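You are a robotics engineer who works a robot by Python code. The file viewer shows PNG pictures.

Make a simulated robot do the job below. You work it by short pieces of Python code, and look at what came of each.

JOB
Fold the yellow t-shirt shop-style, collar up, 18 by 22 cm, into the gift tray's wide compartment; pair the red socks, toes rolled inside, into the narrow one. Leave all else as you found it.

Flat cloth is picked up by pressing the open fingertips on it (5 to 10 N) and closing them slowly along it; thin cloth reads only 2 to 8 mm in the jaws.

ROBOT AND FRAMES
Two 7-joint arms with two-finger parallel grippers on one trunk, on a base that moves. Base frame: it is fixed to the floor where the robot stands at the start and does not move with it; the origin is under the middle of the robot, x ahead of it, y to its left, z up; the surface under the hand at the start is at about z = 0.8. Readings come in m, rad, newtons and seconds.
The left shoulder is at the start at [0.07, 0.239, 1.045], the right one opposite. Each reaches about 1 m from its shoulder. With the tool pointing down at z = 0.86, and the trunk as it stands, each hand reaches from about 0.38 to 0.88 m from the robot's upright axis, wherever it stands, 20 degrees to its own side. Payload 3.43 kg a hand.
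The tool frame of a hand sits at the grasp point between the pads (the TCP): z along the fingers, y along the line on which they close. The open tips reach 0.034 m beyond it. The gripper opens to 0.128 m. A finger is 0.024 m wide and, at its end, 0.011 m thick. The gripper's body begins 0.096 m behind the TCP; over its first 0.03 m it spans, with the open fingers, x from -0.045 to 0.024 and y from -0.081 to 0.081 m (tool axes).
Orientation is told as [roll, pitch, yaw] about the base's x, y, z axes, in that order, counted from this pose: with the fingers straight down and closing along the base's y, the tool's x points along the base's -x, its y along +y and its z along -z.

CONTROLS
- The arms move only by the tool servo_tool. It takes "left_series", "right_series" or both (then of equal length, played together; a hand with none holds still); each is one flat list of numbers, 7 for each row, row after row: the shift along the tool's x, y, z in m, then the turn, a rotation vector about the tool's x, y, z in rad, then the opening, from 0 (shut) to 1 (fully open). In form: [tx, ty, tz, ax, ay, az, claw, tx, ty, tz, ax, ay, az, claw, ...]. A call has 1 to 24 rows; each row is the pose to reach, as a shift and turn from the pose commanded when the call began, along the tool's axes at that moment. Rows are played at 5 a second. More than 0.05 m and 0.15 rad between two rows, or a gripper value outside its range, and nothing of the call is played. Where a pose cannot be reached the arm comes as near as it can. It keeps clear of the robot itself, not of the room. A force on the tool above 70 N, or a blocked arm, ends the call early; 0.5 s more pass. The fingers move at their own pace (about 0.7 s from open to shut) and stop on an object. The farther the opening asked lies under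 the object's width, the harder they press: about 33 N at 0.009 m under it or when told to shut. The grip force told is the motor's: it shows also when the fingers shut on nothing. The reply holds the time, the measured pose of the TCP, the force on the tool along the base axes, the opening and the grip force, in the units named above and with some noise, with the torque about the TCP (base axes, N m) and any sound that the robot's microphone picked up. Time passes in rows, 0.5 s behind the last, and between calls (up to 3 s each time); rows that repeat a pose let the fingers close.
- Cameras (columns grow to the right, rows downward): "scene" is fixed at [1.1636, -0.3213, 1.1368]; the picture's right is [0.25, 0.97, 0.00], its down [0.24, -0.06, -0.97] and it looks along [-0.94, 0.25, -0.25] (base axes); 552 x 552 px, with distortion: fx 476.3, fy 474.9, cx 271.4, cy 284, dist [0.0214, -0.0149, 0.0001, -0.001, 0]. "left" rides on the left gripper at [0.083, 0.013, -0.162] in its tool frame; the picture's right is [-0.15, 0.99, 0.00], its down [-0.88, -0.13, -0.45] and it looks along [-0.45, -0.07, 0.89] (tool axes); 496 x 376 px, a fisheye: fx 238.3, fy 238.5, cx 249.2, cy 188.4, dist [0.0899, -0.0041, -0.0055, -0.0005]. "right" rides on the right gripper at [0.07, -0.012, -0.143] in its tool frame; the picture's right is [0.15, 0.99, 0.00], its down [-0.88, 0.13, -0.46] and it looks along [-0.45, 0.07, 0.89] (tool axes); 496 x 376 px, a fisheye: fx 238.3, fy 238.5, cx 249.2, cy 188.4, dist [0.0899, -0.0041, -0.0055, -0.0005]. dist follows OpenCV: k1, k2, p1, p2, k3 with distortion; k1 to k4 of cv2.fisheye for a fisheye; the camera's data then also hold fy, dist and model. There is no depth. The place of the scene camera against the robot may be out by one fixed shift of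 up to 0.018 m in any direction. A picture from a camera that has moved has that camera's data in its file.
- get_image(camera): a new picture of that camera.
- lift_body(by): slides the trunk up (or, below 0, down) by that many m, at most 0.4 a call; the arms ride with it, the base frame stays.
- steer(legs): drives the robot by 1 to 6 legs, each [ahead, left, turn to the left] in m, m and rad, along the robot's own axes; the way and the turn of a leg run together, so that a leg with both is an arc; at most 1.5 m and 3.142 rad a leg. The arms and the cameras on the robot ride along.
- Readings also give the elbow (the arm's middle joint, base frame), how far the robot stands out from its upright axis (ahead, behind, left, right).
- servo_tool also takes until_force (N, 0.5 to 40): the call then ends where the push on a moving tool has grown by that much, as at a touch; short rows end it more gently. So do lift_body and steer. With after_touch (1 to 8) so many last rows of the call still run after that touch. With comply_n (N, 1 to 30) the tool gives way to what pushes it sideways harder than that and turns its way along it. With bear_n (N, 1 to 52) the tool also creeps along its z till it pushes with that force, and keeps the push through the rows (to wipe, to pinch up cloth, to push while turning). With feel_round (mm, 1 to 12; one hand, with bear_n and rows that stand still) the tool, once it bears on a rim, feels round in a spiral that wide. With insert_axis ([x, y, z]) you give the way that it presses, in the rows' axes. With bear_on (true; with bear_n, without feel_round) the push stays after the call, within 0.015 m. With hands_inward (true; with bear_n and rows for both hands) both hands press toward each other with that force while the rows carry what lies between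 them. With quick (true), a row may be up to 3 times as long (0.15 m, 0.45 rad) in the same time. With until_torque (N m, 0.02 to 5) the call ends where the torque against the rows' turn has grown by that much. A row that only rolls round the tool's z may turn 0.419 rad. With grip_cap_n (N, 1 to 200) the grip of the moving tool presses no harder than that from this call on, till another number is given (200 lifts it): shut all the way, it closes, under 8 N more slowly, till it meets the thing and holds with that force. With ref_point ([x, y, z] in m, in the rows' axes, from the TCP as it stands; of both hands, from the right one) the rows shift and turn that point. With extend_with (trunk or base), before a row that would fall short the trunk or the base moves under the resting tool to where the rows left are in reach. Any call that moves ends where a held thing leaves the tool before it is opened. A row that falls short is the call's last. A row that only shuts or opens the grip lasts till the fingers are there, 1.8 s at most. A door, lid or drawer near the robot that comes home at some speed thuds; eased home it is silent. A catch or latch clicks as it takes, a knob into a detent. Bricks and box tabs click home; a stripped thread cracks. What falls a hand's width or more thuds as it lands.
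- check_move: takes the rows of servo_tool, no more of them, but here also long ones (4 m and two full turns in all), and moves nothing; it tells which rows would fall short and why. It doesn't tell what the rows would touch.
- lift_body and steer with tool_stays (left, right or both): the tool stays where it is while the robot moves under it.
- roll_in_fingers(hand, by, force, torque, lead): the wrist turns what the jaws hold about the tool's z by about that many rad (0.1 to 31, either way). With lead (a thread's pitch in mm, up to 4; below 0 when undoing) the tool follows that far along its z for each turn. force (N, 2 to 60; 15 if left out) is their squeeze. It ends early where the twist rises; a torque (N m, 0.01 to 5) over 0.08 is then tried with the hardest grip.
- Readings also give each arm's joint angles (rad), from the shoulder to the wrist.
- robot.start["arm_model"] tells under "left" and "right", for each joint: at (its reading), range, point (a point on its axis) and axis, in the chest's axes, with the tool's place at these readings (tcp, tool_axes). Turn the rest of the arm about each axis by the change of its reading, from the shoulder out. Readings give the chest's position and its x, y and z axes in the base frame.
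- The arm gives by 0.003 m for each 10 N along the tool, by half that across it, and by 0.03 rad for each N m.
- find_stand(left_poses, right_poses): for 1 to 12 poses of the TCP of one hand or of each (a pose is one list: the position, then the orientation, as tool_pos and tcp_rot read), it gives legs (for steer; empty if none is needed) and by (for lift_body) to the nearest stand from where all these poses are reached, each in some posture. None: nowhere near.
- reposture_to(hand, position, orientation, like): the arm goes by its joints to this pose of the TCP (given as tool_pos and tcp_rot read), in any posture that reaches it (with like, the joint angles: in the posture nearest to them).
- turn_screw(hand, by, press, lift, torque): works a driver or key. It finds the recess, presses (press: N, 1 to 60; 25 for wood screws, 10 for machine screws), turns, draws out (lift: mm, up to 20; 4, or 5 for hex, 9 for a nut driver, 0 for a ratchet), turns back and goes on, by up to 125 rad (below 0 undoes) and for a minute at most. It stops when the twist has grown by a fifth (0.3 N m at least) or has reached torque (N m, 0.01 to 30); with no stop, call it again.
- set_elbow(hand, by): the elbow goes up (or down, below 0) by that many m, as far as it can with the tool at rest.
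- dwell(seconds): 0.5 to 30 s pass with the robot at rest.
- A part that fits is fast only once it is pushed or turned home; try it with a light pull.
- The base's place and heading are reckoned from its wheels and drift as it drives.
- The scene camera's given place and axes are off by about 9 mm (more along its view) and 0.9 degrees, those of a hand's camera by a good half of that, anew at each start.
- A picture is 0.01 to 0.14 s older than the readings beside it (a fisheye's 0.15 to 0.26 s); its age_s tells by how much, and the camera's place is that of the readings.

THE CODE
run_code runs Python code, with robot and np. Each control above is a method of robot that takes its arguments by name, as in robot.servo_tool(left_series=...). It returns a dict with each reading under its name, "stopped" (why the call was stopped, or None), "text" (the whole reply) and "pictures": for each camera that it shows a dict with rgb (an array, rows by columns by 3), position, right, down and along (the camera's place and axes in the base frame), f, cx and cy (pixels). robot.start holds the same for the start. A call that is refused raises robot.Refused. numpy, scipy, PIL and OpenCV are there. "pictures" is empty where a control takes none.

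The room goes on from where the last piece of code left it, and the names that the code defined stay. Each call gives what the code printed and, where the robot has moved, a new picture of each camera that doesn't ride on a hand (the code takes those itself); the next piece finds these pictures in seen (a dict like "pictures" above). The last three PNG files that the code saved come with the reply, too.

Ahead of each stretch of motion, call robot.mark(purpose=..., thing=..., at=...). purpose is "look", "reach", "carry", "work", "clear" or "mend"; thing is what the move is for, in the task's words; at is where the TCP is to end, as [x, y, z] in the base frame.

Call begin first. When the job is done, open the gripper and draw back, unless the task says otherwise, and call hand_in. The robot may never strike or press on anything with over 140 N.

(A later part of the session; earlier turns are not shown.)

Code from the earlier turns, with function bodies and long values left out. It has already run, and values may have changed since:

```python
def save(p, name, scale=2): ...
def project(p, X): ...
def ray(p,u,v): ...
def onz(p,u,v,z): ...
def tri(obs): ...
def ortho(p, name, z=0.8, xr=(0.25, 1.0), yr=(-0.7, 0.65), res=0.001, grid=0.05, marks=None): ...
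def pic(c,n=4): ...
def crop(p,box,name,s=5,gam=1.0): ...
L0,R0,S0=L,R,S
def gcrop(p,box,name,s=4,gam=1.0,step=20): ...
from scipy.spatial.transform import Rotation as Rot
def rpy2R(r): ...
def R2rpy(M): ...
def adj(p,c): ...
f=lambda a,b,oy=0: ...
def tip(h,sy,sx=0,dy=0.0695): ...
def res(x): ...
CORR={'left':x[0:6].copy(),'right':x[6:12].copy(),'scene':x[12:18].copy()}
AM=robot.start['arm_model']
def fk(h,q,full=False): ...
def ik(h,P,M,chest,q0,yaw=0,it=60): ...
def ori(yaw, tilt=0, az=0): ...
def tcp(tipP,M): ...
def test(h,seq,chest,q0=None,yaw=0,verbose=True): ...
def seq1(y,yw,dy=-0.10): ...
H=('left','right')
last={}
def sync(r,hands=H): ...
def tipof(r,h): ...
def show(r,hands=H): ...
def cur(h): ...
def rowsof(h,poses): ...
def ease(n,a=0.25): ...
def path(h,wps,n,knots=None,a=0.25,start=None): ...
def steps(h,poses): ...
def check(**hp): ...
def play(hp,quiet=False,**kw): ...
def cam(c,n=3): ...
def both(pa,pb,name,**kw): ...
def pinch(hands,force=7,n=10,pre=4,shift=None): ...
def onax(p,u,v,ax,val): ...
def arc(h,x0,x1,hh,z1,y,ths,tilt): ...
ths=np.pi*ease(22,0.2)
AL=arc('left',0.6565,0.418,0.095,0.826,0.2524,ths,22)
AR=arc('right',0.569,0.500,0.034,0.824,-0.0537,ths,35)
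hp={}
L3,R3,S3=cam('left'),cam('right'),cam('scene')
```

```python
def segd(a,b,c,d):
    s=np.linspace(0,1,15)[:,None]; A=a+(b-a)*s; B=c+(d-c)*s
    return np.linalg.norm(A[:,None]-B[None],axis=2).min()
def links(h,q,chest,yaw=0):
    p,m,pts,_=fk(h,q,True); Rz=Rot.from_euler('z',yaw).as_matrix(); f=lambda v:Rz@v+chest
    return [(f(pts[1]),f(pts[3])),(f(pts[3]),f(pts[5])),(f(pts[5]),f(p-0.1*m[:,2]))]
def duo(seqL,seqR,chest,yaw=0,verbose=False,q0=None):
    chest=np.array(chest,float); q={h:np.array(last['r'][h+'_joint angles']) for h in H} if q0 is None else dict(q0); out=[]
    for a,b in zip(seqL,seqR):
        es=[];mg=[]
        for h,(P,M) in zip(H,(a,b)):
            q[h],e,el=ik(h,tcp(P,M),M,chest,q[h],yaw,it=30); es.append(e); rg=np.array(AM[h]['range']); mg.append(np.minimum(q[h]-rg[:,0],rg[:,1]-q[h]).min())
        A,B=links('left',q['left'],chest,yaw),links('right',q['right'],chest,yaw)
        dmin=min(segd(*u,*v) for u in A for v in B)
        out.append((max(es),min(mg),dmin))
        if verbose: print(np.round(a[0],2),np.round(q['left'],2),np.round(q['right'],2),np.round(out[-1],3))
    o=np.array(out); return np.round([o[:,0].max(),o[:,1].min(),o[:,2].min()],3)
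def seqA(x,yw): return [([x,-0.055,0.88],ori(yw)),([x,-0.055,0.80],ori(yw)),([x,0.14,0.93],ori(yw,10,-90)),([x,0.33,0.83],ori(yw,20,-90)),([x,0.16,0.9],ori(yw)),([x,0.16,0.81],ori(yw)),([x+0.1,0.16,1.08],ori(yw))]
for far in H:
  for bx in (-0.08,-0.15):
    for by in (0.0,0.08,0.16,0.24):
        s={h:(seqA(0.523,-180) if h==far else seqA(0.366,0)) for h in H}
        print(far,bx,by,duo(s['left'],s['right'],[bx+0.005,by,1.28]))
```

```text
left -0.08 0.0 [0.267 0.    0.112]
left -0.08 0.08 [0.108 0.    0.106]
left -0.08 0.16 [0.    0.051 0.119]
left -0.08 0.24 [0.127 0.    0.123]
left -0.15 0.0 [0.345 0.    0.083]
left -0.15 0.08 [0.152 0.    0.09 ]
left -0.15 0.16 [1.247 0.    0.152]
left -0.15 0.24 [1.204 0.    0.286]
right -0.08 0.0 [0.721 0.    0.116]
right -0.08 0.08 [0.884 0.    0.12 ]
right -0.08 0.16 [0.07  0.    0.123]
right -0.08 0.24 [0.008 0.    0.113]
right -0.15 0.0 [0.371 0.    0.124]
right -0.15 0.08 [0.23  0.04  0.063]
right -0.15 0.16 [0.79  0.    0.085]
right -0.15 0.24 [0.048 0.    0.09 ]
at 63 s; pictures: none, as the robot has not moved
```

```python
s={'left':seqA(0.523,-180),'right':seqA(0.366,0)}
print(duo(s['left'],s['right'],[-0.075,0.16,1.28],verbose=True))
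for bx in (-0.08,-0.02):
  for by in (0.12,0.16,0.20):
    for bz in (1.2,1.28,1.34):
        print(bx,by,bz,duo(s['left'],s['right'],[bx+0.005,by,bz]))
def seqB(x,yw): return [([x-0.1,-0.30,1.08],ori(yw)),([x,-0.35,1.08],ori(yw)),([x,-0.43,1.05],ori(yw)),([x,-0.33,0.94],ori(yw,5,-90)),([x,-0.205,0.82],ori(yw,12,-90)),([x,-0.2,0.92],ori(yw,5,-90))]
q0={'left':np.array([1.3,0.4,-1.4,1.5,1.4,-1.5,-2.]),'right':np.array([1.3,0.6,-1.4,2,-1.6,1.6,-1.8])}
for bx in (-0.08,-0.02,0.03):
  for by in (-0.3,-0.36,-0.42):
    for bz in (1.2,1.28):
        print('B',bx,by,bz,duo(seqB(0.735,-180),seqB(0.578,0),[bx+0.005,by,bz],q0=q0))
```

```text
[ 0.52 -0.06  0.88] [ 1.34 -0.28 -1.61  0.94  1.38 -1.47 -1.91] [ 1.33  0.85 -1.69  2.25 -1.88  1.44 -1.72] [0.    0.121 0.143]
[ 0.52 -0.06  0.8 ] [ 1.21 -0.32 -1.62  0.8   1.29 -1.38 -1.99] [ 1.18  0.82 -1.73  2.14 -2.04  1.35 -1.75] [0.    0.079 0.138]
[0.52 0.14 0.93] [ 1.39  0.32 -1.54  1.61  1.45 -1.38 -1.85] [ 1.58  0.21 -1.83  2.02 -1.63  1.51 -1.33] [0.    0.49  0.147]
[0.52 0.33 0.83] [ 1.17  0.75 -1.5   1.66  1.49 -1.13 -2.28] [ 1.33 -0.35 -1.87  1.27 -1.69  1.65 -1.47] [0.    0.051 0.119]
[0.52 0.16 0.9 ] [ 1.43  0.25 -1.67  1.55  1.44 -1.44 -1.82] [ 1.47  0.29 -1.79  2.05 -1.77  1.4  -1.35] [0.    0.459 0.148]
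[0.52 0.16 0.81] [ 1.29  0.22 -1.71  1.46  1.32 -1.35 -1.86] [ 1.31  0.28 -1.85  1.95 -1.94  1.35 -1.39] [0.    0.559 0.146]
[0.62 0.16 1.08] [ 1.72  0.14 -1.65  1.15  1.73 -1.58 -2.14] [ 1.81  0.29 -1.7   1.78 -1.36  1.47 -1.68] [0.    0.43  0.124]
[0.    0.051 0.119]
-0.08 0.12 1.2 [0.026 0.    0.11 ]
-0.08 0.12 1.28 [0.032 0.    0.11 ]
-0.08 0.12 1.34 [0.044 0.    0.113]
-0.08 0.16 1.2 [0.    0.054 0.119]
-0.08 0.16 1.28 [0.    0.051 0.119]
-0.08 0.16 1.34 [0.    0.014 0.117]
-0.08 0.2 1.2 [0.01  0.    0.119]
-0.08 0.2 1.28 [0.062 0.    0.124]
-0.08 0.2 1.34 [0.162 0.    0.122]
-0.02 0.12 1.2 [0.031 0.    0.116]
-0.02 0.12 1.28 [0.031 0.    0.118]
-0.02 0.12 1.34 [0.033 0.    0.12 ]
-0.02 0.16 1.2 [0.    0.028 0.133]
-0.02 0.16 1.28 [0.    0.041 0.132]
-0.02 0.16 1.34 [0.    0.045 0.13 ]
-0.02 0.2 1.2 [0.    0.027 0.138]
-0.02 0.2 1.28 [0.    0.039 0.137]
-0.02 0.2 1.34 [0.004 0.    0.135]
B -0.08 -0.3 1.2 [0.261 0.    0.004]
B -0.08 -0.3 1.28 [0.245 0.    0.041]
B -0.08 -0.36 1.2 [0.045 0.    0.037]
B -0.08 -0.36 1.28 [0.053 0.    0.037]
B -0.08 -0.42 1.2 [0.358 0.    0.017]
B -0.08 -0.42 1.28 [0.238 0.    0.046]
B -0.02 -0.3 1.2 [0.234 0.    0.01 ]
B -0.02 -0.3 1.28 [0.288 0.    0.034]
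B -0.02 -0.36 1.2 [0.    0.132 0.084]
B -0.02 -0.36 1.28 [0.    0.102 0.081]
B -0.02 -0.42 1.2 [0.042 0.    0.08 ]
B -0.02 -0.42 1.28 [0.086 0.    0.079]
B 0.03 -0.3 1.2 [0.    0.176 0.113]
B 0.03 -0.3 1.28 [0.    0.206 0.109]
B 0.03 -0.36 1.2 [0.    0.169 0.104]
B 0.03 -0.36 1.28 [0.    0.153 0.101]
B 0.03 -0.42 1.2 [0.    0.011 0.093]
B 0.03 -0.42 1.28 [0.013 0.    0.094]
at 63 s; pictures: none, as the robot has not moved
```

```python
Ra=adj(R0,CORR['right']); Sa=adj(S0,CORR['scene'])
for uv in [(2,205),(33,178),(478,292),(494,315)]: print(uv,onz(Ra,*uv,0.0),onz(Ra,*uv,0.4))
print('frame',onax(Sa,470,548,0,0.80),onax(Sa,470,548,0,0.75))
crop(L3,(0,140,160,376),'a.png',4,0.7); crop(R3,(0,100,200,376),'b.png',4,0.7); save(R3,'c.png')
print(last['r']['text'])
```

```text
(2, 205) [ 1.4062 -2.1243  0.    ] [ 1.0598 -1.4964  0.4   ]
(33, 178) [ 1.1058 -1.641   0.    ] [ 0.8611 -1.1766  0.4   ]
(478, 292) [1.9392 2.6512 0.    ] [1.4125 1.6631 0.4   ]
(494, 315) [2.6011 3.8486 0.    ] [1.8504 2.4553 0.4   ]
frame [0.8    0.019  0.7046] [0.75   0.0636 0.6461]
time: 62.5
left_tool_pos: [0.43, 0.2608, 0.9626]
left_tcp_rot: [-0.012, 0.002, -1.571]
left_force: [0.0, -0.3, 0.1]
left_torque: [0.05, -0.02, -0.01]
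left_opening: 0.0403
left_grip_force: 0.1
left_joint angles: [1.206, 0.897, -1.33, 2.094, 1.358, -1.646, -0.408]
left_elbow: [0.265, 0.555, 1.185]
right_tool_pos: [0.4493, -0.0396, 0.9609]
right_tcp_rot: [-0.009, -0.003, -1.571]
right_force: [-0.3, 0.0, -0.6]
right_torque: [0.0, -0.08, -0.05]
right_opening: 0.0403
right_grip_force: 0.0
right_joint angles: [1.286, 0.387, -1.435, 1.895, -1.808, 1.681, -0.093]
right_elbow: [0.383, -0.371, 1.171]
left joints allow a turn about the tool's z of: [2.618, -3.491]
right joints allow a turn about the tool's z of: [3.142, -2.967]
trunk travel left (down, up): [-0.762, 0.178]
robot x, y, heading: [-0.0817, 0.0033, -0.001]
stands out: [0.6, 0.3, 0.63, 0.44]
chest position: [-0.0751, 0.0014, 1.2817]
chest axes: [[1.0, 0.0005, -0.0042], [-0.0005, 1.0, -0.0009], [0.0042, 0.0009, 1.0]]
at 63 s; pictures: a.png, b.png, c.png
```

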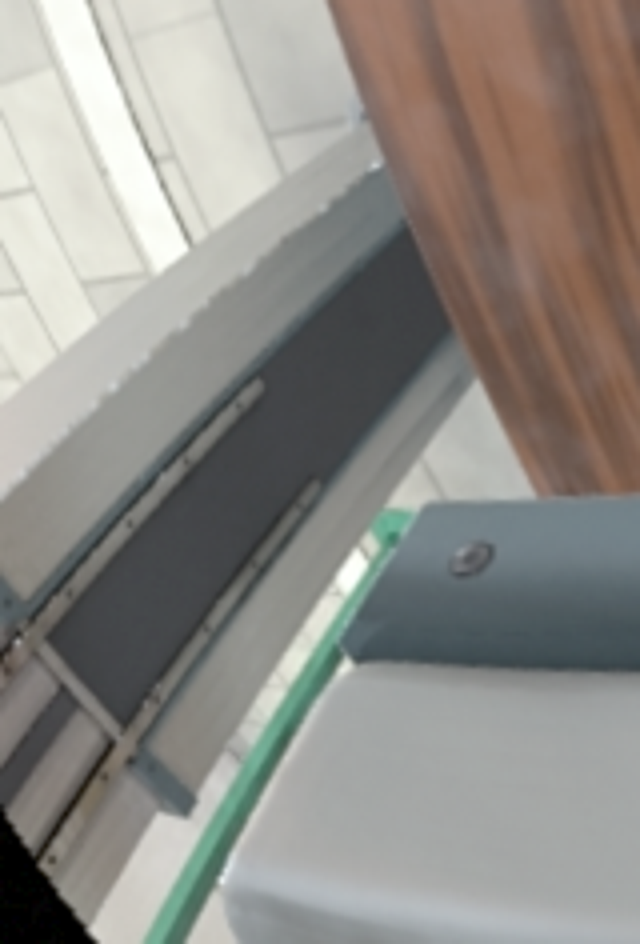

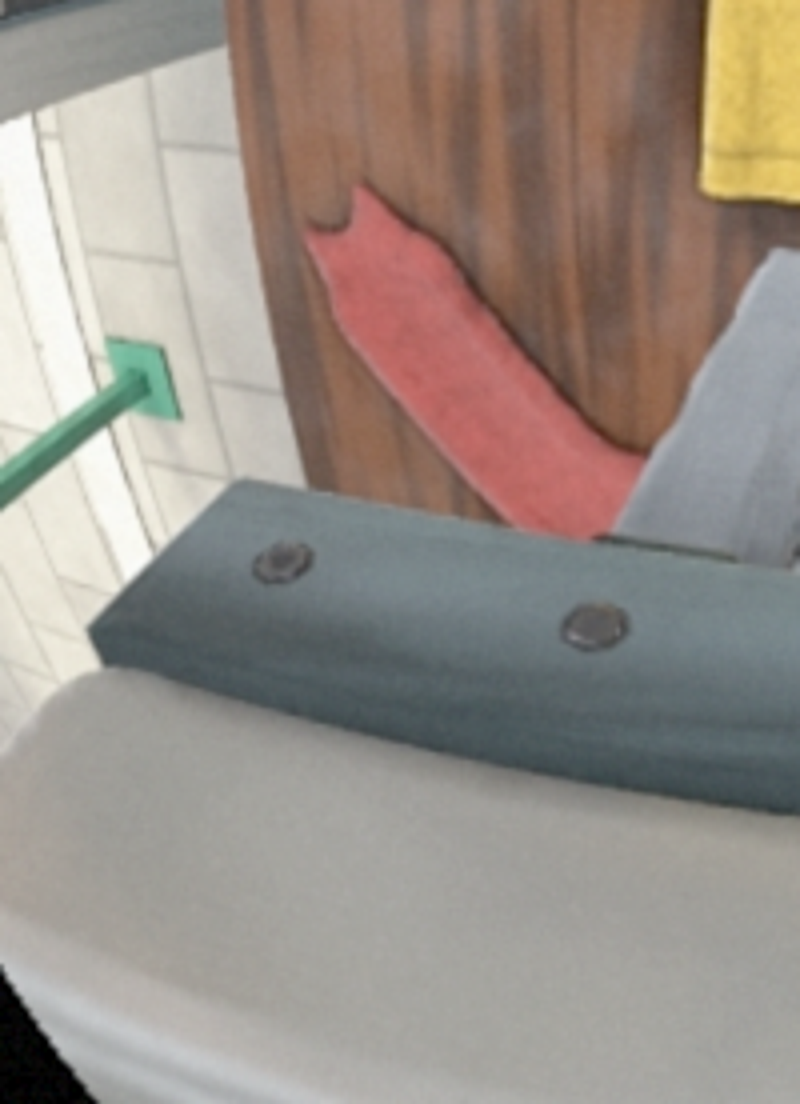

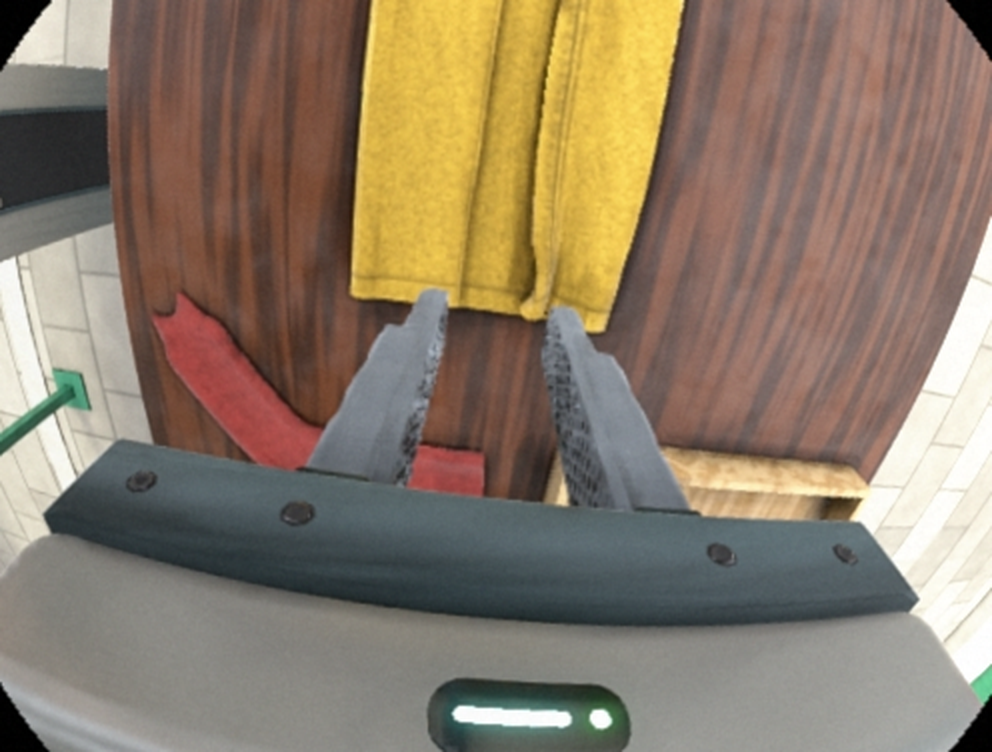

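```python
sync(last['r'])
def chk(sl,sr,off):
    pl=[(np.array(P)-off,M,0.03) for P,M in sl]; pr=[(np.array(P)-off,M,0.03) for P,M in sr]
    try: print(robot.check_move(left_series=rowsof('left',pl),right_series=rowsof('right',pr))['text'])
    except robot.Refused as e: print('refused',e)
off=np.array([0,0.15,0])
for ywr in (0,-179):
    sl=[([0.50,0.30,0.93],ori(-140))]+seqA(0.523,-179)[:6]; sr=[([0.38,0.0,0.93],ori((ywr-90)/2))]+seqA(0.366,ywr)[:6]
    print(ywr); chk(sl,sr,off); print(duo(sl,sr,[-0.075,0.15,1.28],verbose=True))
```

```text
0
every row is in reach
[0.5  0.3  0.93] [ 1.43  0.6  -1.6   1.83  1.43 -1.5  -1.21] [ 1.44  0.68 -1.67  2.22 -1.76  1.49 -0.81] [0.    0.295 0.323]
[ 0.52 -0.06  0.88] [ 1.37 -0.25 -1.65  0.99  1.42 -1.44 -1.87] [ 1.38  0.82 -1.76  2.25 -1.88  1.4  -1.68] [0.    0.15  0.144]
[ 0.52 -0.06  0.8 ] [ 1.22 -0.29 -1.64  0.85  1.3  -1.38 -1.95] [ 1.21  0.79 -1.77  2.14 -2.04  1.34 -1.72] [0.    0.111 0.139]
[0.52 0.14 0.93] [ 1.4   0.34 -1.55  1.63  1.46 -1.37 -1.84] [ 1.58  0.19 -1.83  2.   -1.62  1.5  -1.32] [0.    0.504 0.146]
[0.52 0.33 0.83] [ 1.17  0.77 -1.5   1.66  1.5  -1.12 -2.29] [ 1.32 -0.37 -1.86  1.23 -1.7   1.66 -1.48] [0.    0.028 0.117]
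[0.52 0.16 0.9 ] [ 1.43  0.27 -1.67  1.57  1.44 -1.44 -1.81] [ 1.47  0.26 -1.78  2.04 -1.76  1.4  -1.34] [0.    0.477 0.148]
[0.52 0.16 0.81] [ 1.29  0.25 -1.71  1.47  1.32 -1.35 -1.85] [ 1.31  0.25 -1.85  1.94 -1.94  1.35 -1.38] [0.    0.577 0.146]
[0.    0.028 0.117]
-179
every row is in reach
[0.5  0.3  0.93] [ 1.43  0.6  -1.6   1.83  1.43 -1.5  -1.21] [ 1.41  0.69 -1.63  2.22 -1.76  1.52  0.75] [0.    0.295 0.323]
[ 0.52 -0.06  0.88] [ 1.37 -0.25 -1.65  0.99  1.42 -1.44 -1.87] [ 1.32  0.83 -1.69  2.25 -1.89  1.45  1.43] [0.    0.15  0.144]
[ 0.52 -0.06  0.8 ] [ 1.22 -0.29 -1.64  0.85  1.3  -1.38 -1.95] [ 1.17  0.8  -1.72  2.14 -2.05  1.37  1.4 ] [0.    0.111 0.139]
[0.52 0.14 0.93] [ 1.4   0.34 -1.55  1.63  1.46 -1.37 -1.84] [ 1.57  0.19 -1.82  2.   -1.63  1.51  1.8 ] [0.    0.497 0.146]
[0.52 0.33 0.83] [ 1.17  0.77 -1.5   1.66  1.5  -1.12 -2.29] [ 1.31 -0.37 -1.86  1.23 -1.7   1.66  1.64] [0.    0.028 0.117]
[0.52 0.16 0.9 ] [ 1.43  0.27 -1.67  1.57  1.44 -1.44 -1.81] [ 1.46  0.26 -1.78  2.04 -1.77  1.41  1.78] [0.    0.477 0.148]
[0.52 0.16 0.81] [ 1.29  0.25 -1.71  1.47  1.32 -1.35 -1.85] [ 1.3   0.26 -1.84  1.94 -1.94  1.36  1.74] [0.    0.577 0.146]
[0.    0.028 0.117]
at 63 s; pictures: scene
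```

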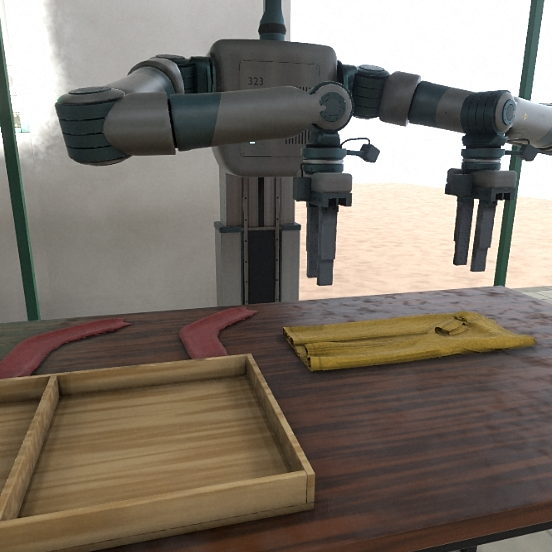

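```python
for d in (0.15,0.14,0.13,0.12,0.09):
    sl=[([0.50,0.30,0.93],ori(-140)),([0.523,0.16,0.85],ori(-179))]; sr=[([0.36,0.0,0.93],ori(-135)),([0.523-d,0.16,0.85],ori(-179))]
    print(d); chk(sl,sr,off)
def seqT(y): return [([0.60,y,1.07],ori(-90)),([0.79,y,1.06],ori(-90,15)),([0.68,y,0.94],ori(-90,15)),([0.555,y,0.82],ori(-90,15)),([0.55,y,0.92],ori(-90,10))]
for by in (-0.2,-0.26,-0.3):
    print(by,duo(seqT(-0.228),seqT(-0.385),[-0.075,by,1.28])); chk(seqT(-0.228),seqT(-0.385),np.array([0,by,0]))
```

```text
0.15
every row is in reach
0.14
every row is in reach
0.13
every row is in reach
0.12
left hand would fall short: row 2 (row 2: the arm would meet the other arm; short by 0.024 m and 0.105 rad; the last pose is in reach with the trunk moved by -0.05 m; with extend_with the robot looks for a place from which the rows are in reach)
0.09
left hand would fall short: row 2 (row 2: the arm would meet the other arm; short by 0.042 m and 0.192 rad; the last pose is in reach with the trunk moved by -0.05 m; with extend_with the robot looks for a place from which the rows are in reach)
right hand would fall short: row 2 (row 2: the arm would meet the other arm; short by 0.043 m and 0.157 rad; another posture of the arm reaches the last pose; with extend_with the robot looks for a place from which the rows are in reach)
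-0.2 [1.018 0.    0.157]
left hand would fall short: row 2 (row 2: the arm is stretched; short by 0.015 m and 0.017 rad; the last pose is in reach with the trunk moved by -0.25 m; with extend_with the robot looks for a place from which the rows are in reach)
-0.26 [0.    0.329 0.157]
every row is in reach
-0.3 [0.    0.416 0.157]
every row is in reach
at 63 s; pictures: scene
```

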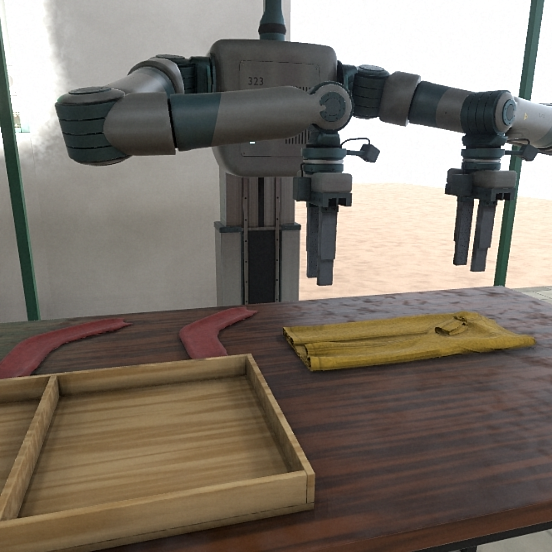

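```python
def foldA(x,n=24,y0=-0.044,y1=0.338,t0=-5,t1=16):
    out=[]
    for th in np.pi*ease(n,0.18):
        f=th/np.pi
        out.append((np.array([x,(y0+y1)/2+(y0-y1)/2*np.cos(th),0.804+0.125*np.sin(th)+f*0.026]),ori(-180,t0+(t1-t0)*f,-90),0))
    return out
for by in (0.15,0.165,0.18):
    sl=[([0.50,0.1,0.92],ori(-140)),([0.519,-0.058,0.80],ori(-180,-5,-90))]+[p[:2] for p in foldA(0.519,12)]
    sr=[([0.38,-0.05,0.92],ori(-135)),([0.366,-0.058,0.80],ori(-180,-5,-90))]+[p[:2] for p in foldA(0.366,12)]
    print(by,duo(sl,sr,[-0.075,by,1.28])); chk(sl,sr,np.array([0,by,0]))
```

```text
0.15 [0.    0.027 0.117]
every row is in reach
0.165 [0.026 0.    0.12 ]
left hand would fall short: row 2 (row 2: joint 2 at its end (1 is at the shoulder); short by 0.006 m and 0.017 rad; another posture of the arm reaches the last pose; with extend_with the robot looks for a place from which the rows are in reach)
0.18 [0.075 0.    0.122]
left hand would fall short: row 2 (row 2: joint 2 at its end (1 is at the shoulder); short by 0.02 m and 0.07 rad; another posture of the arm reaches the last pose; with extend_with the robot looks for a place from which the rows are in reach)
at 63 s; pictures: scene
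```

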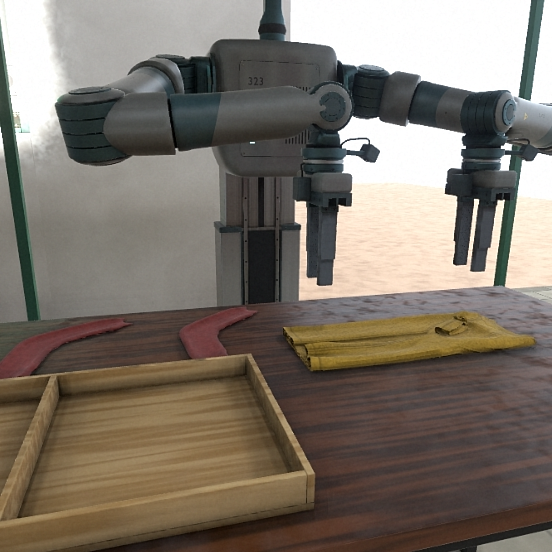

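```python
robot.mark(purpose='reach',thing='yellow t-shirt',at=[0.519,-0.058,0.89])
r=robot.steer(legs=[[0,0.143,0]],tool_stays='both'); show(r); sync(r)
pl=path('left',[([0.515,0.10,0.92],ori(-140),0.036),([0.521,-0.055,0.865],ori(-180,-5,-90),0.035)],17)
pr=path('right',[([0.385,-0.05,0.91],ori(-140),0.036),([0.365,-0.055,0.865],ori(-180,-5,-90),0.035)],17)
check(left=pl,right=pr)
```

```text
t 66.3 stopped None chest [-0.0751, 0.1417, 1.2814] base [-0.08, 0.1441, -0.0]
  left tip [0.4297 0.2585 0.929 ] rpy [ -0.7   0.2 -89.9] F [-0.5, 0.1, 0.1] open 0.0403 g 0.1 q [ 1.24  0.56 -1.37  2.04  1.33 -1.71 -0.14]
  right tip [ 0.4487 -0.0413  0.9266] rpy [ -0.5  -0.2 -89.9] F [0.2, -0.5, -0.3] open 0.0403 g 0.0 q [ 1.26  0.72 -1.4   2.03 -1.79  1.64 -0.29]
left steps (0.0275, 0.113)
right steps (0.0097, 0.113)
every row is in reach
at 66 s; pictures: scene
```

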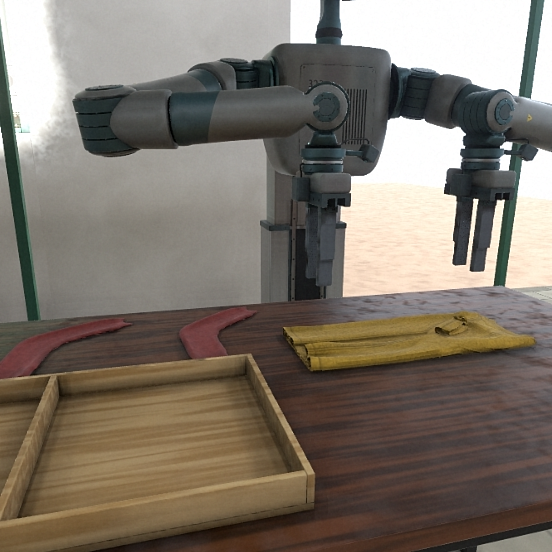

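```python
r=play(dict(left=pl,right=pr))
L3,R3,S3=cam('left'),cam('right'),cam('scene')
save(L3,'a.png');save(R3,'c.png')
both(L3,R3,'b.png',z=0.81,xr=(0.3,0.6),yr=(-0.15,0.45),res=0.0005,marks=[(0.521,-0.055),(0.365,-0.055)])
```

```text
t 71.0 stopped None chest [-0.0752, 0.1394, 1.2814] base [-0.08, 0.144, -0.0]
  left tip [ 0.5214 -0.0542  0.8651] rpy [ -5.2   0.1 180. ] F [-0.5, 0.6, -0.5] open 0.035 g 0.2 q [ 1.31 -0.29 -1.58  0.94  1.29 -1.56 -1.9 ]
  right tip [ 0.3645 -0.054   0.865 ] rpy [  -5.1    0.1 -179.9] F [0.8, -0.9, 1.7] open 0.0353 g 0.0 q [ 0.98  0.84 -1.29  2.25 -1.97  1.58  1.33]
   ["left joints allow a turn about the tool's z of: [1.047, -5.061]", "right joints allow a turn about the tool's z of: [1.92, -4.538]"]
at 71 s; pictures: scene, a.png, c.png, b.png
```

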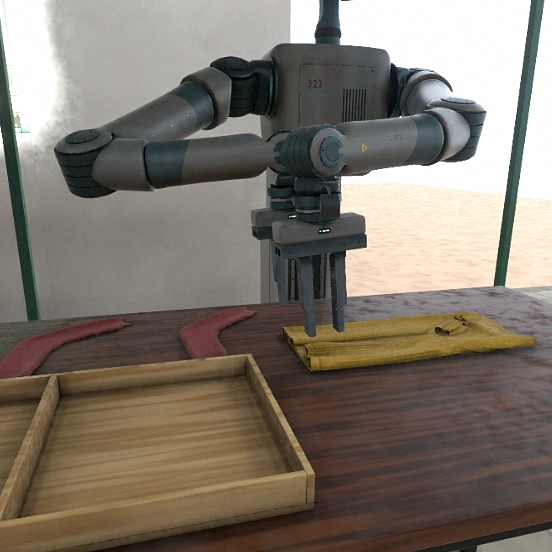

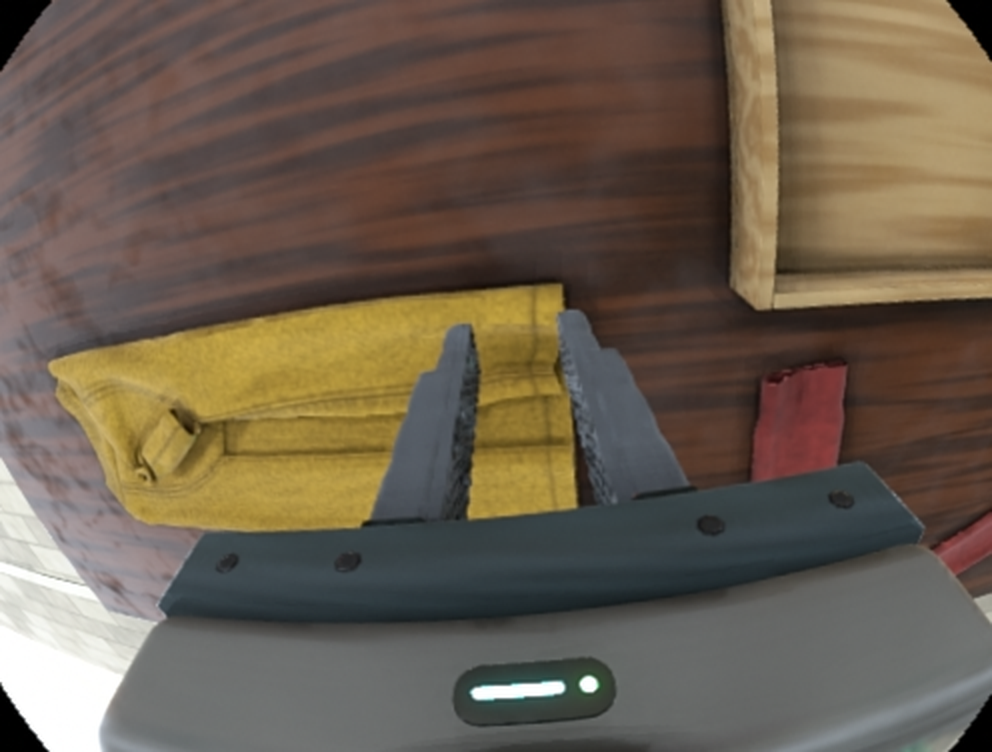

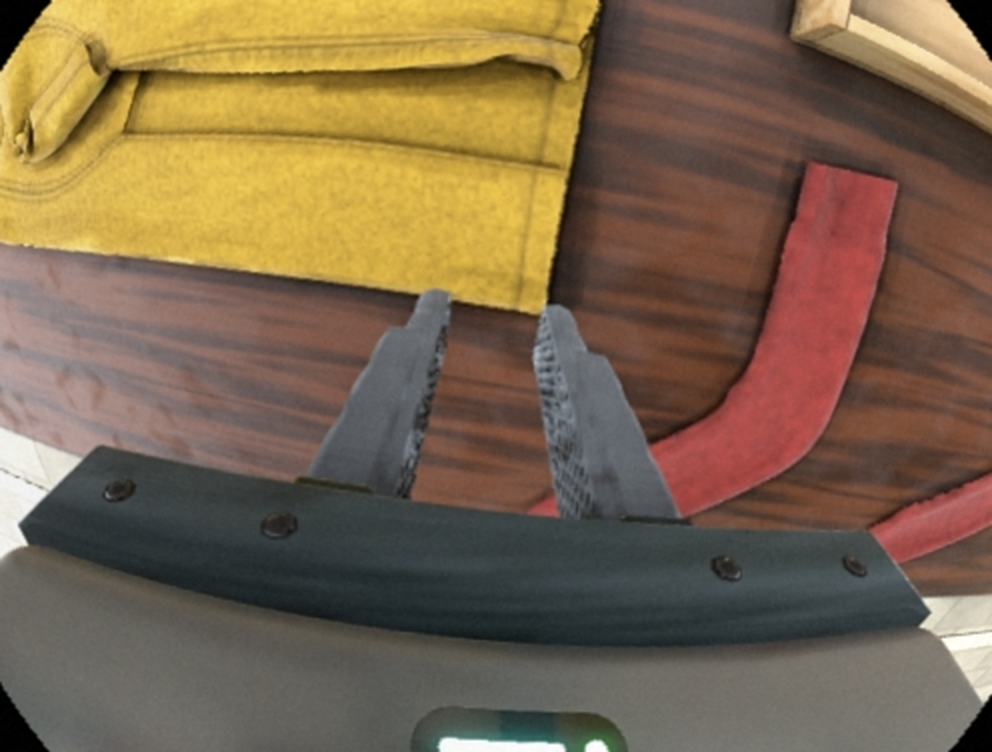

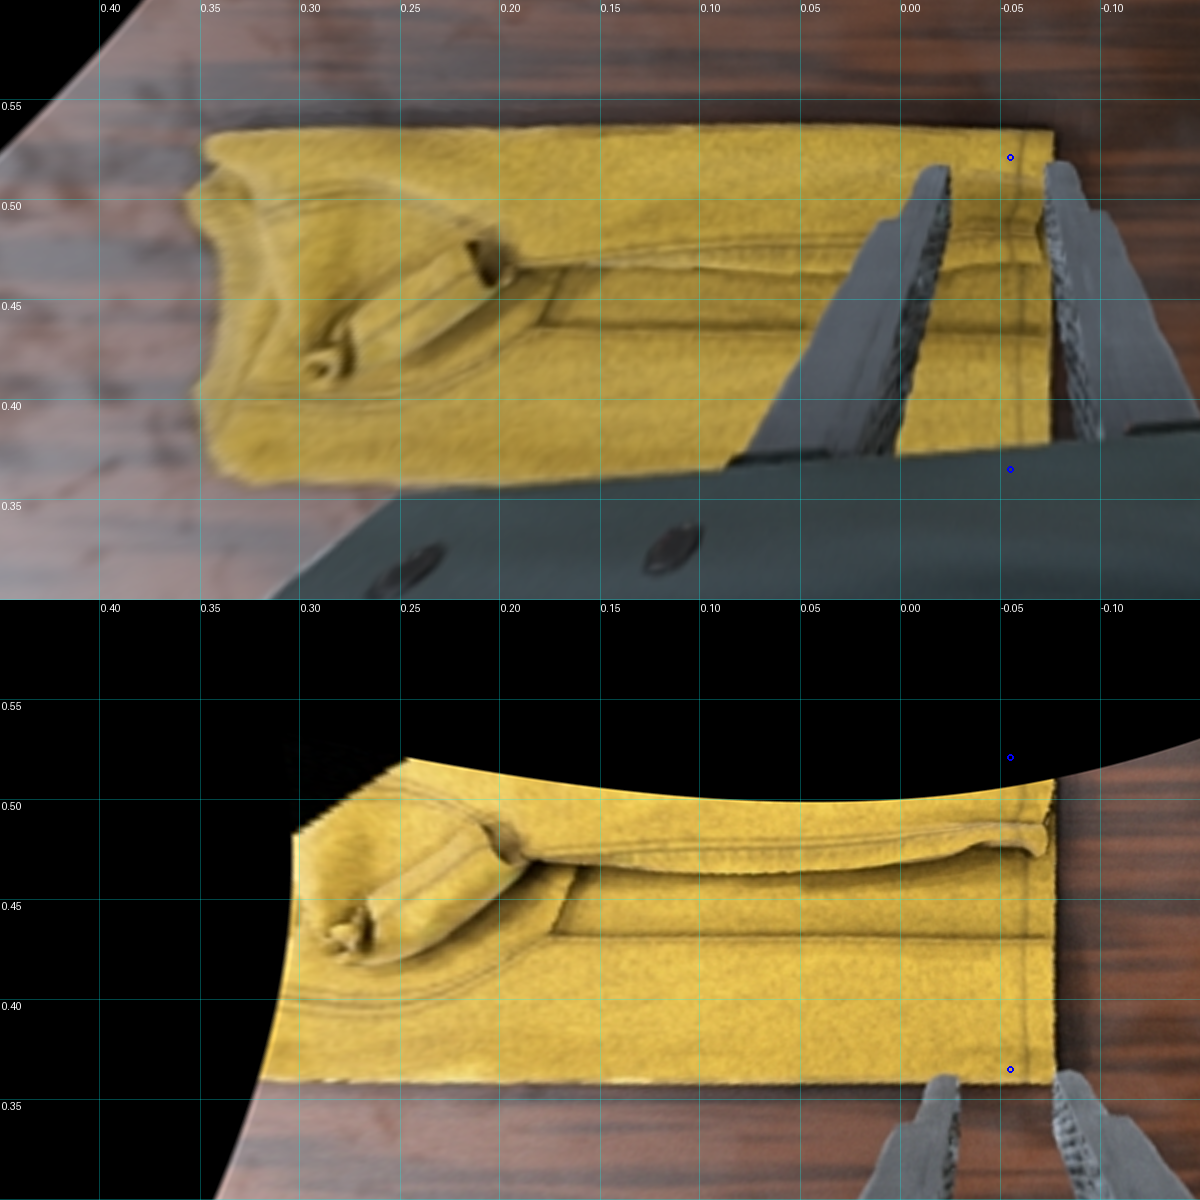

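```python
M=ori(-180,-5,-90)
pl=path('left',[([0.523,-0.061,0.835],M,0.035),([0.523,-0.0625,0.808],M,0.035)],6)
pr=path('right',[([0.369,-0.061,0.835],M,0.035),([0.369,-0.0625,0.808],M,0.035)],6)
check(left=pl,right=pr)
r=play(dict(left=pl,right=pr))
robot.mark(purpose='work',thing='yellow t-shirt',at=[0.523,-0.056,0.837])
r=pinch(H,force=7,n=9,pre=4,shift={'left':[0,0.010,0],'right':[0,0.010,0]})
L3,R3,S3=cam('left'),cam('right'),cam('scene')
save(L3,'a.png');save(R3,'b.png');crop(S3,(250,280,450,400),'c.png',6,0.8)
```

```text
left steps (0.0117, 0.0)
right steps (0.0117, 0.0)
every row is in reach
t 72.8 stopped None chest [-0.0755, 0.1391, 1.2816] base [-0.08, 0.144, -0.0]
  left tip [ 0.523  -0.0619  0.8086] rpy [ -5.2   0.1 180. ] F [-0.5, 0.4, 0.8] open 0.035 g 0.0 q [ 1.23 -0.35 -1.63  0.78  1.26 -1.47 -1.98]
  right tip [ 0.3688 -0.0612  0.8082] rpy [  -5.1    0.1 -179.9] F [0.8, -0.8, 1.4] open 0.0353 g 0.0 q [ 0.89  0.84 -1.33  2.16 -2.07  1.5   1.26]
   ["left joints allow a turn about the tool's z of: [0.873, -5.061]", "right joints allow a turn about the tool's z of: [2.094, -4.712]"]
t 76.1 stopped None chest [-0.0764, 0.1391, 1.2816] base [-0.08, 0.144, -0.0]
  left tip [ 0.5227 -0.0524  0.8043] rpy [ -5.1  -0.1 179.9] F [-1.4, -1.3, 5.8] open 0.0047 g 9.3 q [ 1.23 -0.32 -1.63  0.82  1.26 -1.47 -1.97]
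  right tip [ 0.3688 -0.0513  0.8032] rpy [  -5.1    0.3 -179.9] F [2.0, -3.2, 6.9] open 0.0044 g 33.3 q [ 0.88  0.82 -1.34  2.15 -2.09  1.5   1.27]
   ["left joints allow a turn about the tool's z of: [1.047, -5.061]", "right joints allow a turn about the tool's z of: [2.094, -4.712]"]
at 76 s; pictures: scene, a.png, b.png, c.png
```

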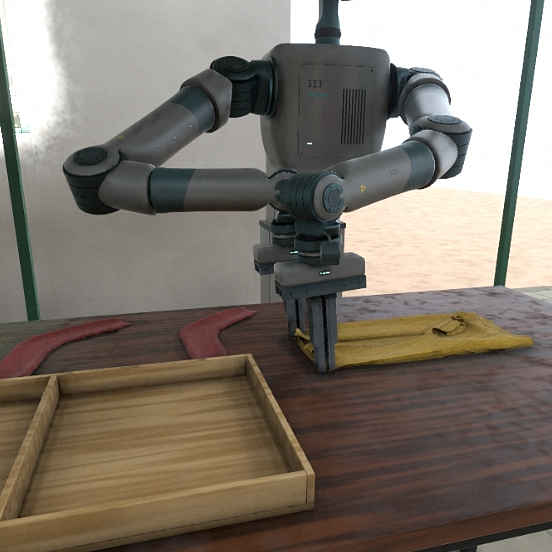

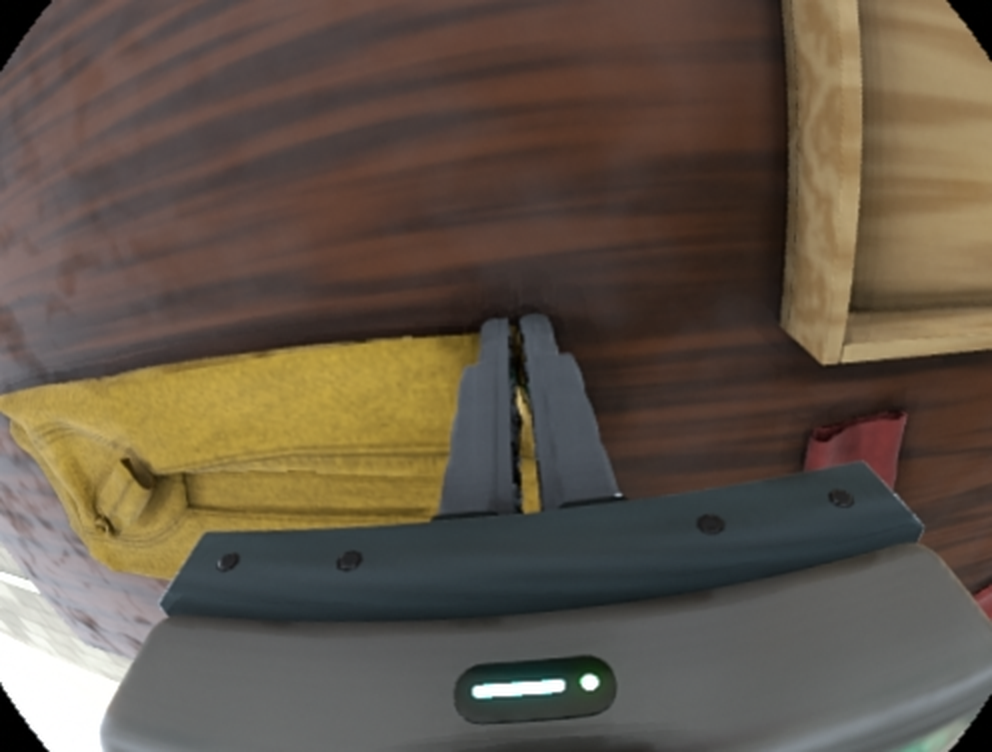

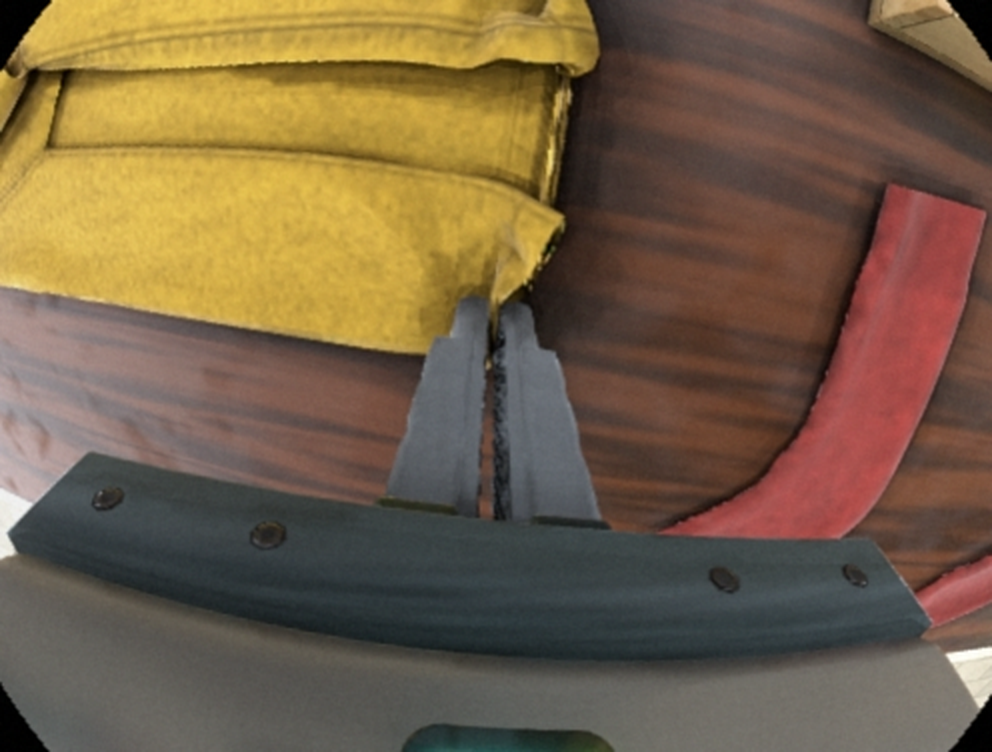

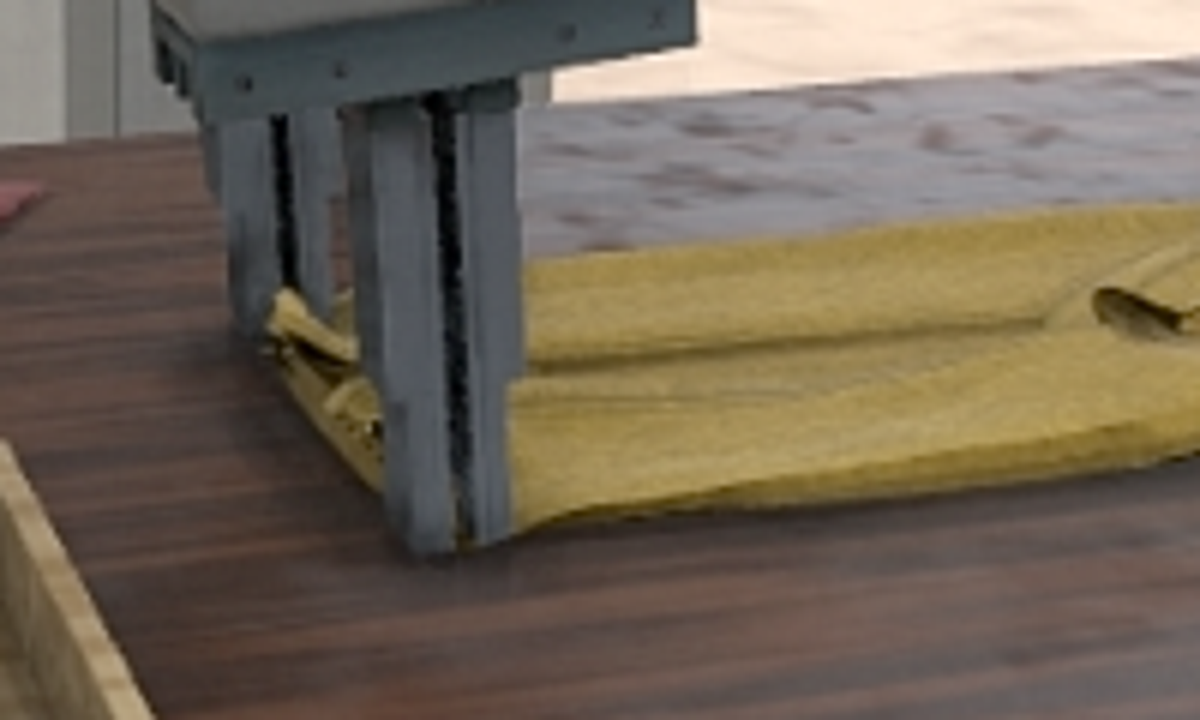

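```python
FL=foldA(0.5235,28,y0=-0.052,y1=0.330); FR=foldA(0.368,28,y0=-0.052,y1=0.330)
check(left=FL,right=FR)
robot.mark(purpose='work',thing='yellow t-shirt',at=[0.523,0.339,0.863])
r=play(dict(left=FL[:23],right=FR[:23]))
L3,R3,S3=cam('left'),cam('right'),cam('scene')
save(L3,'a.png');save(R3,'b.png');crop(S3,(330,240,552,400),'c.png',5,0.8)
```

```text
left steps (0.0252, 0.015)
right steps (0.0252, 0.015)
every row is in reach
t 82.1 stopped None chest [-0.0749, 0.1441, 1.2815] base [-0.08, 0.144, -0.0]
  left tip [0.5231 0.3165 0.8725] rpy [  13.1    0.3 -179.7] F [-0.9, 0.6, -0.8] open 0.0042 g 8.4 q [ 1.18  0.72 -1.39  1.74  1.39 -1.35 -2.15]
  right tip [0.3689 0.3153 0.8732] rpy [ 13.3  -0.2 179.7] F [0.7, -0.8, 1.2] open 0.004 g 33.3 q [ 1.34 -0.25 -1.72  1.44 -1.75  1.68  1.73]
   ["left joints allow a turn about the tool's z of: [0.698, -5.236]", "right joints allow a turn about the tool's z of: [1.396, -4.712]"]
at 82 s; pictures: scene, a.png, b.png, c.png
```

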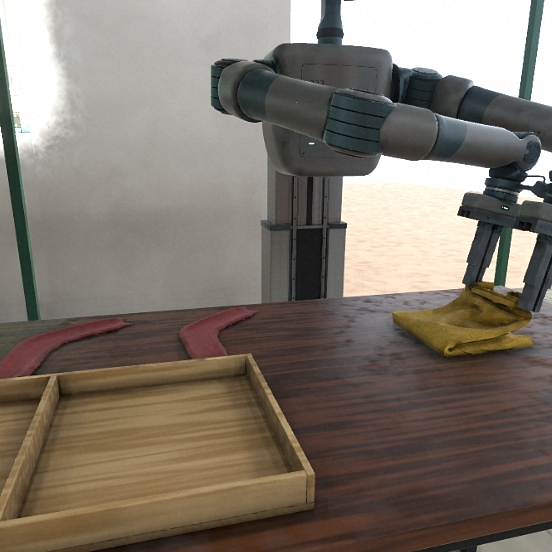

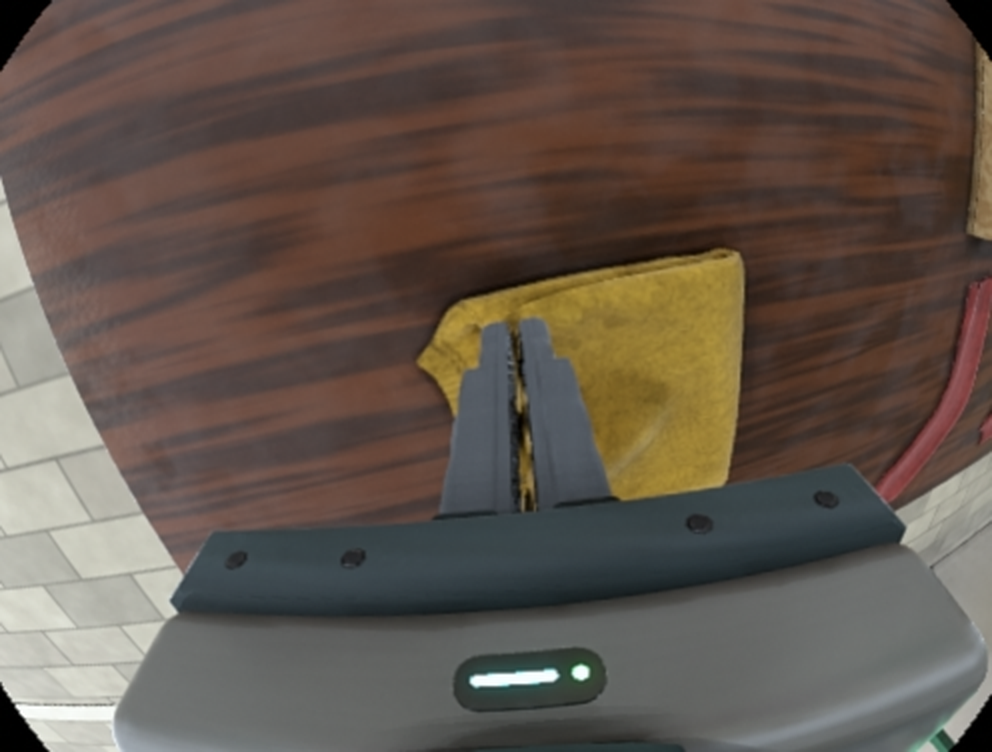

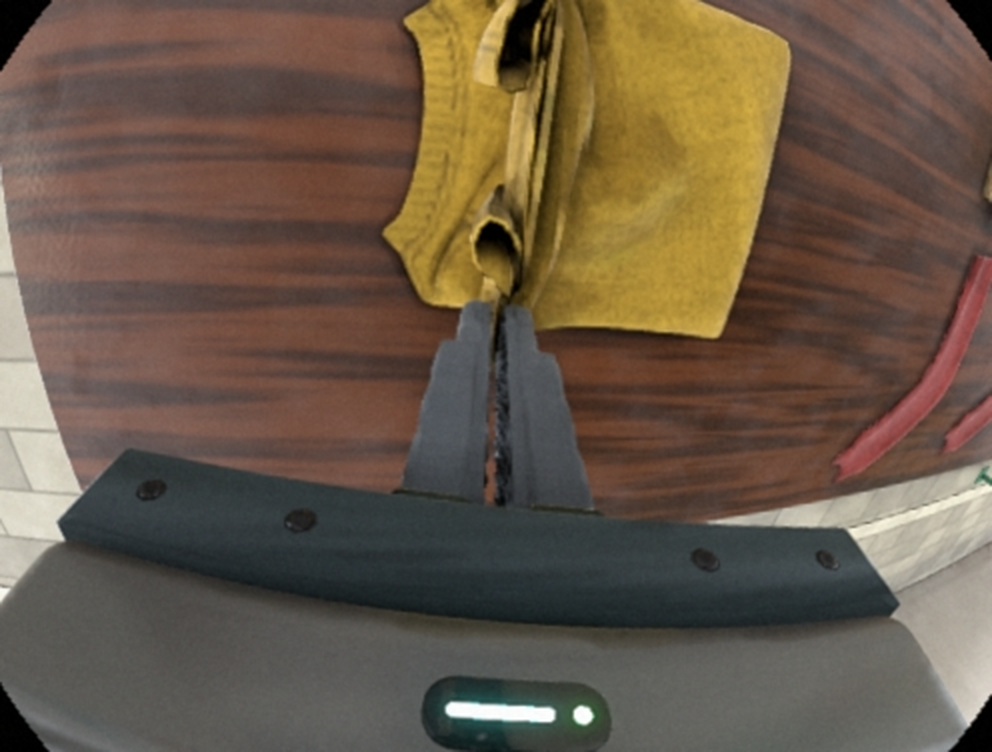

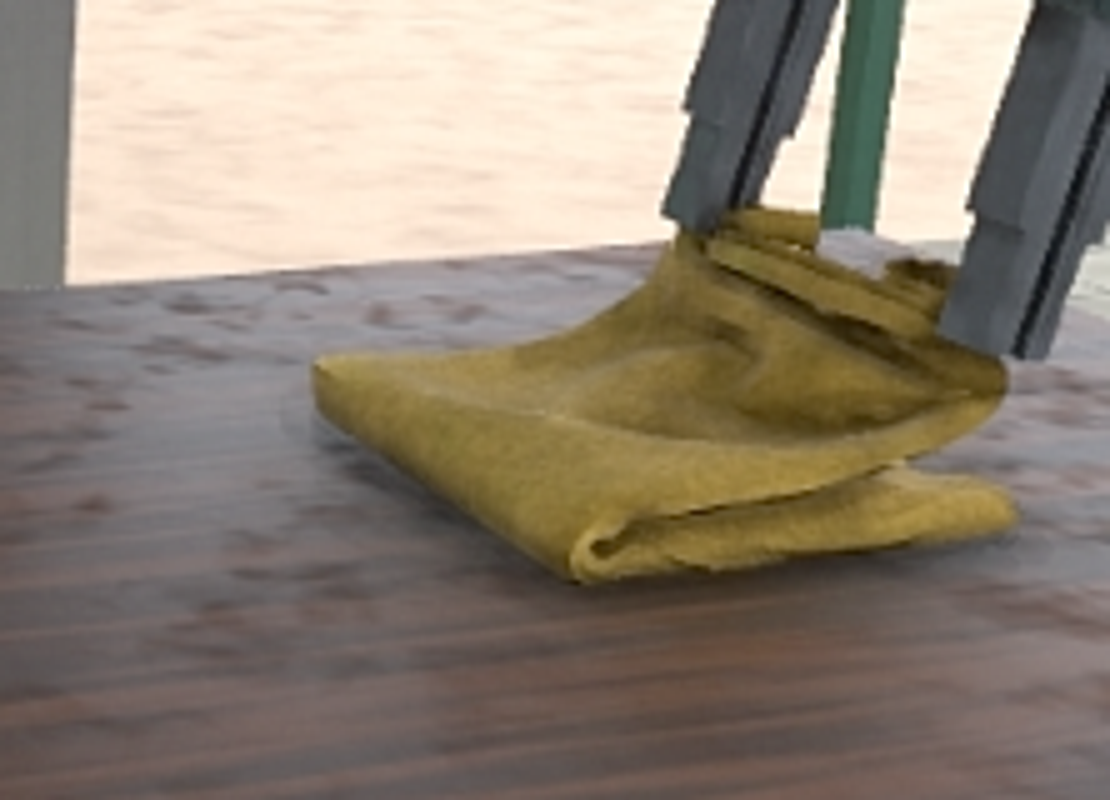

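```python
both(L3,R3,'b.png',z=0.812,xr=(0.3,0.6),yr=(0.05,0.45),res=0.0005,grid=0.02)
print('collar',onz(L3,417/2,361/2,0.804),onz(R3,383/2,233/2,0.804),onz(R3,403/2,19/2,0.804))
print('fold',onz(L3,744/2,265/2,0.815),onz(R3,790/2,50/2,0.815),onz(R3,722/2,335/2,0.815))
```

```text
collar [0.502  0.3609 0.804 ] [0.3956 0.3588 0.804 ] [0.4994 0.3586 0.804 ]
fold [0.5256 0.1448 0.815 ] [0.5376 0.145  0.815 ] [0.3538 0.1386 0.815 ]
at 82 s; pictures: b.png
```

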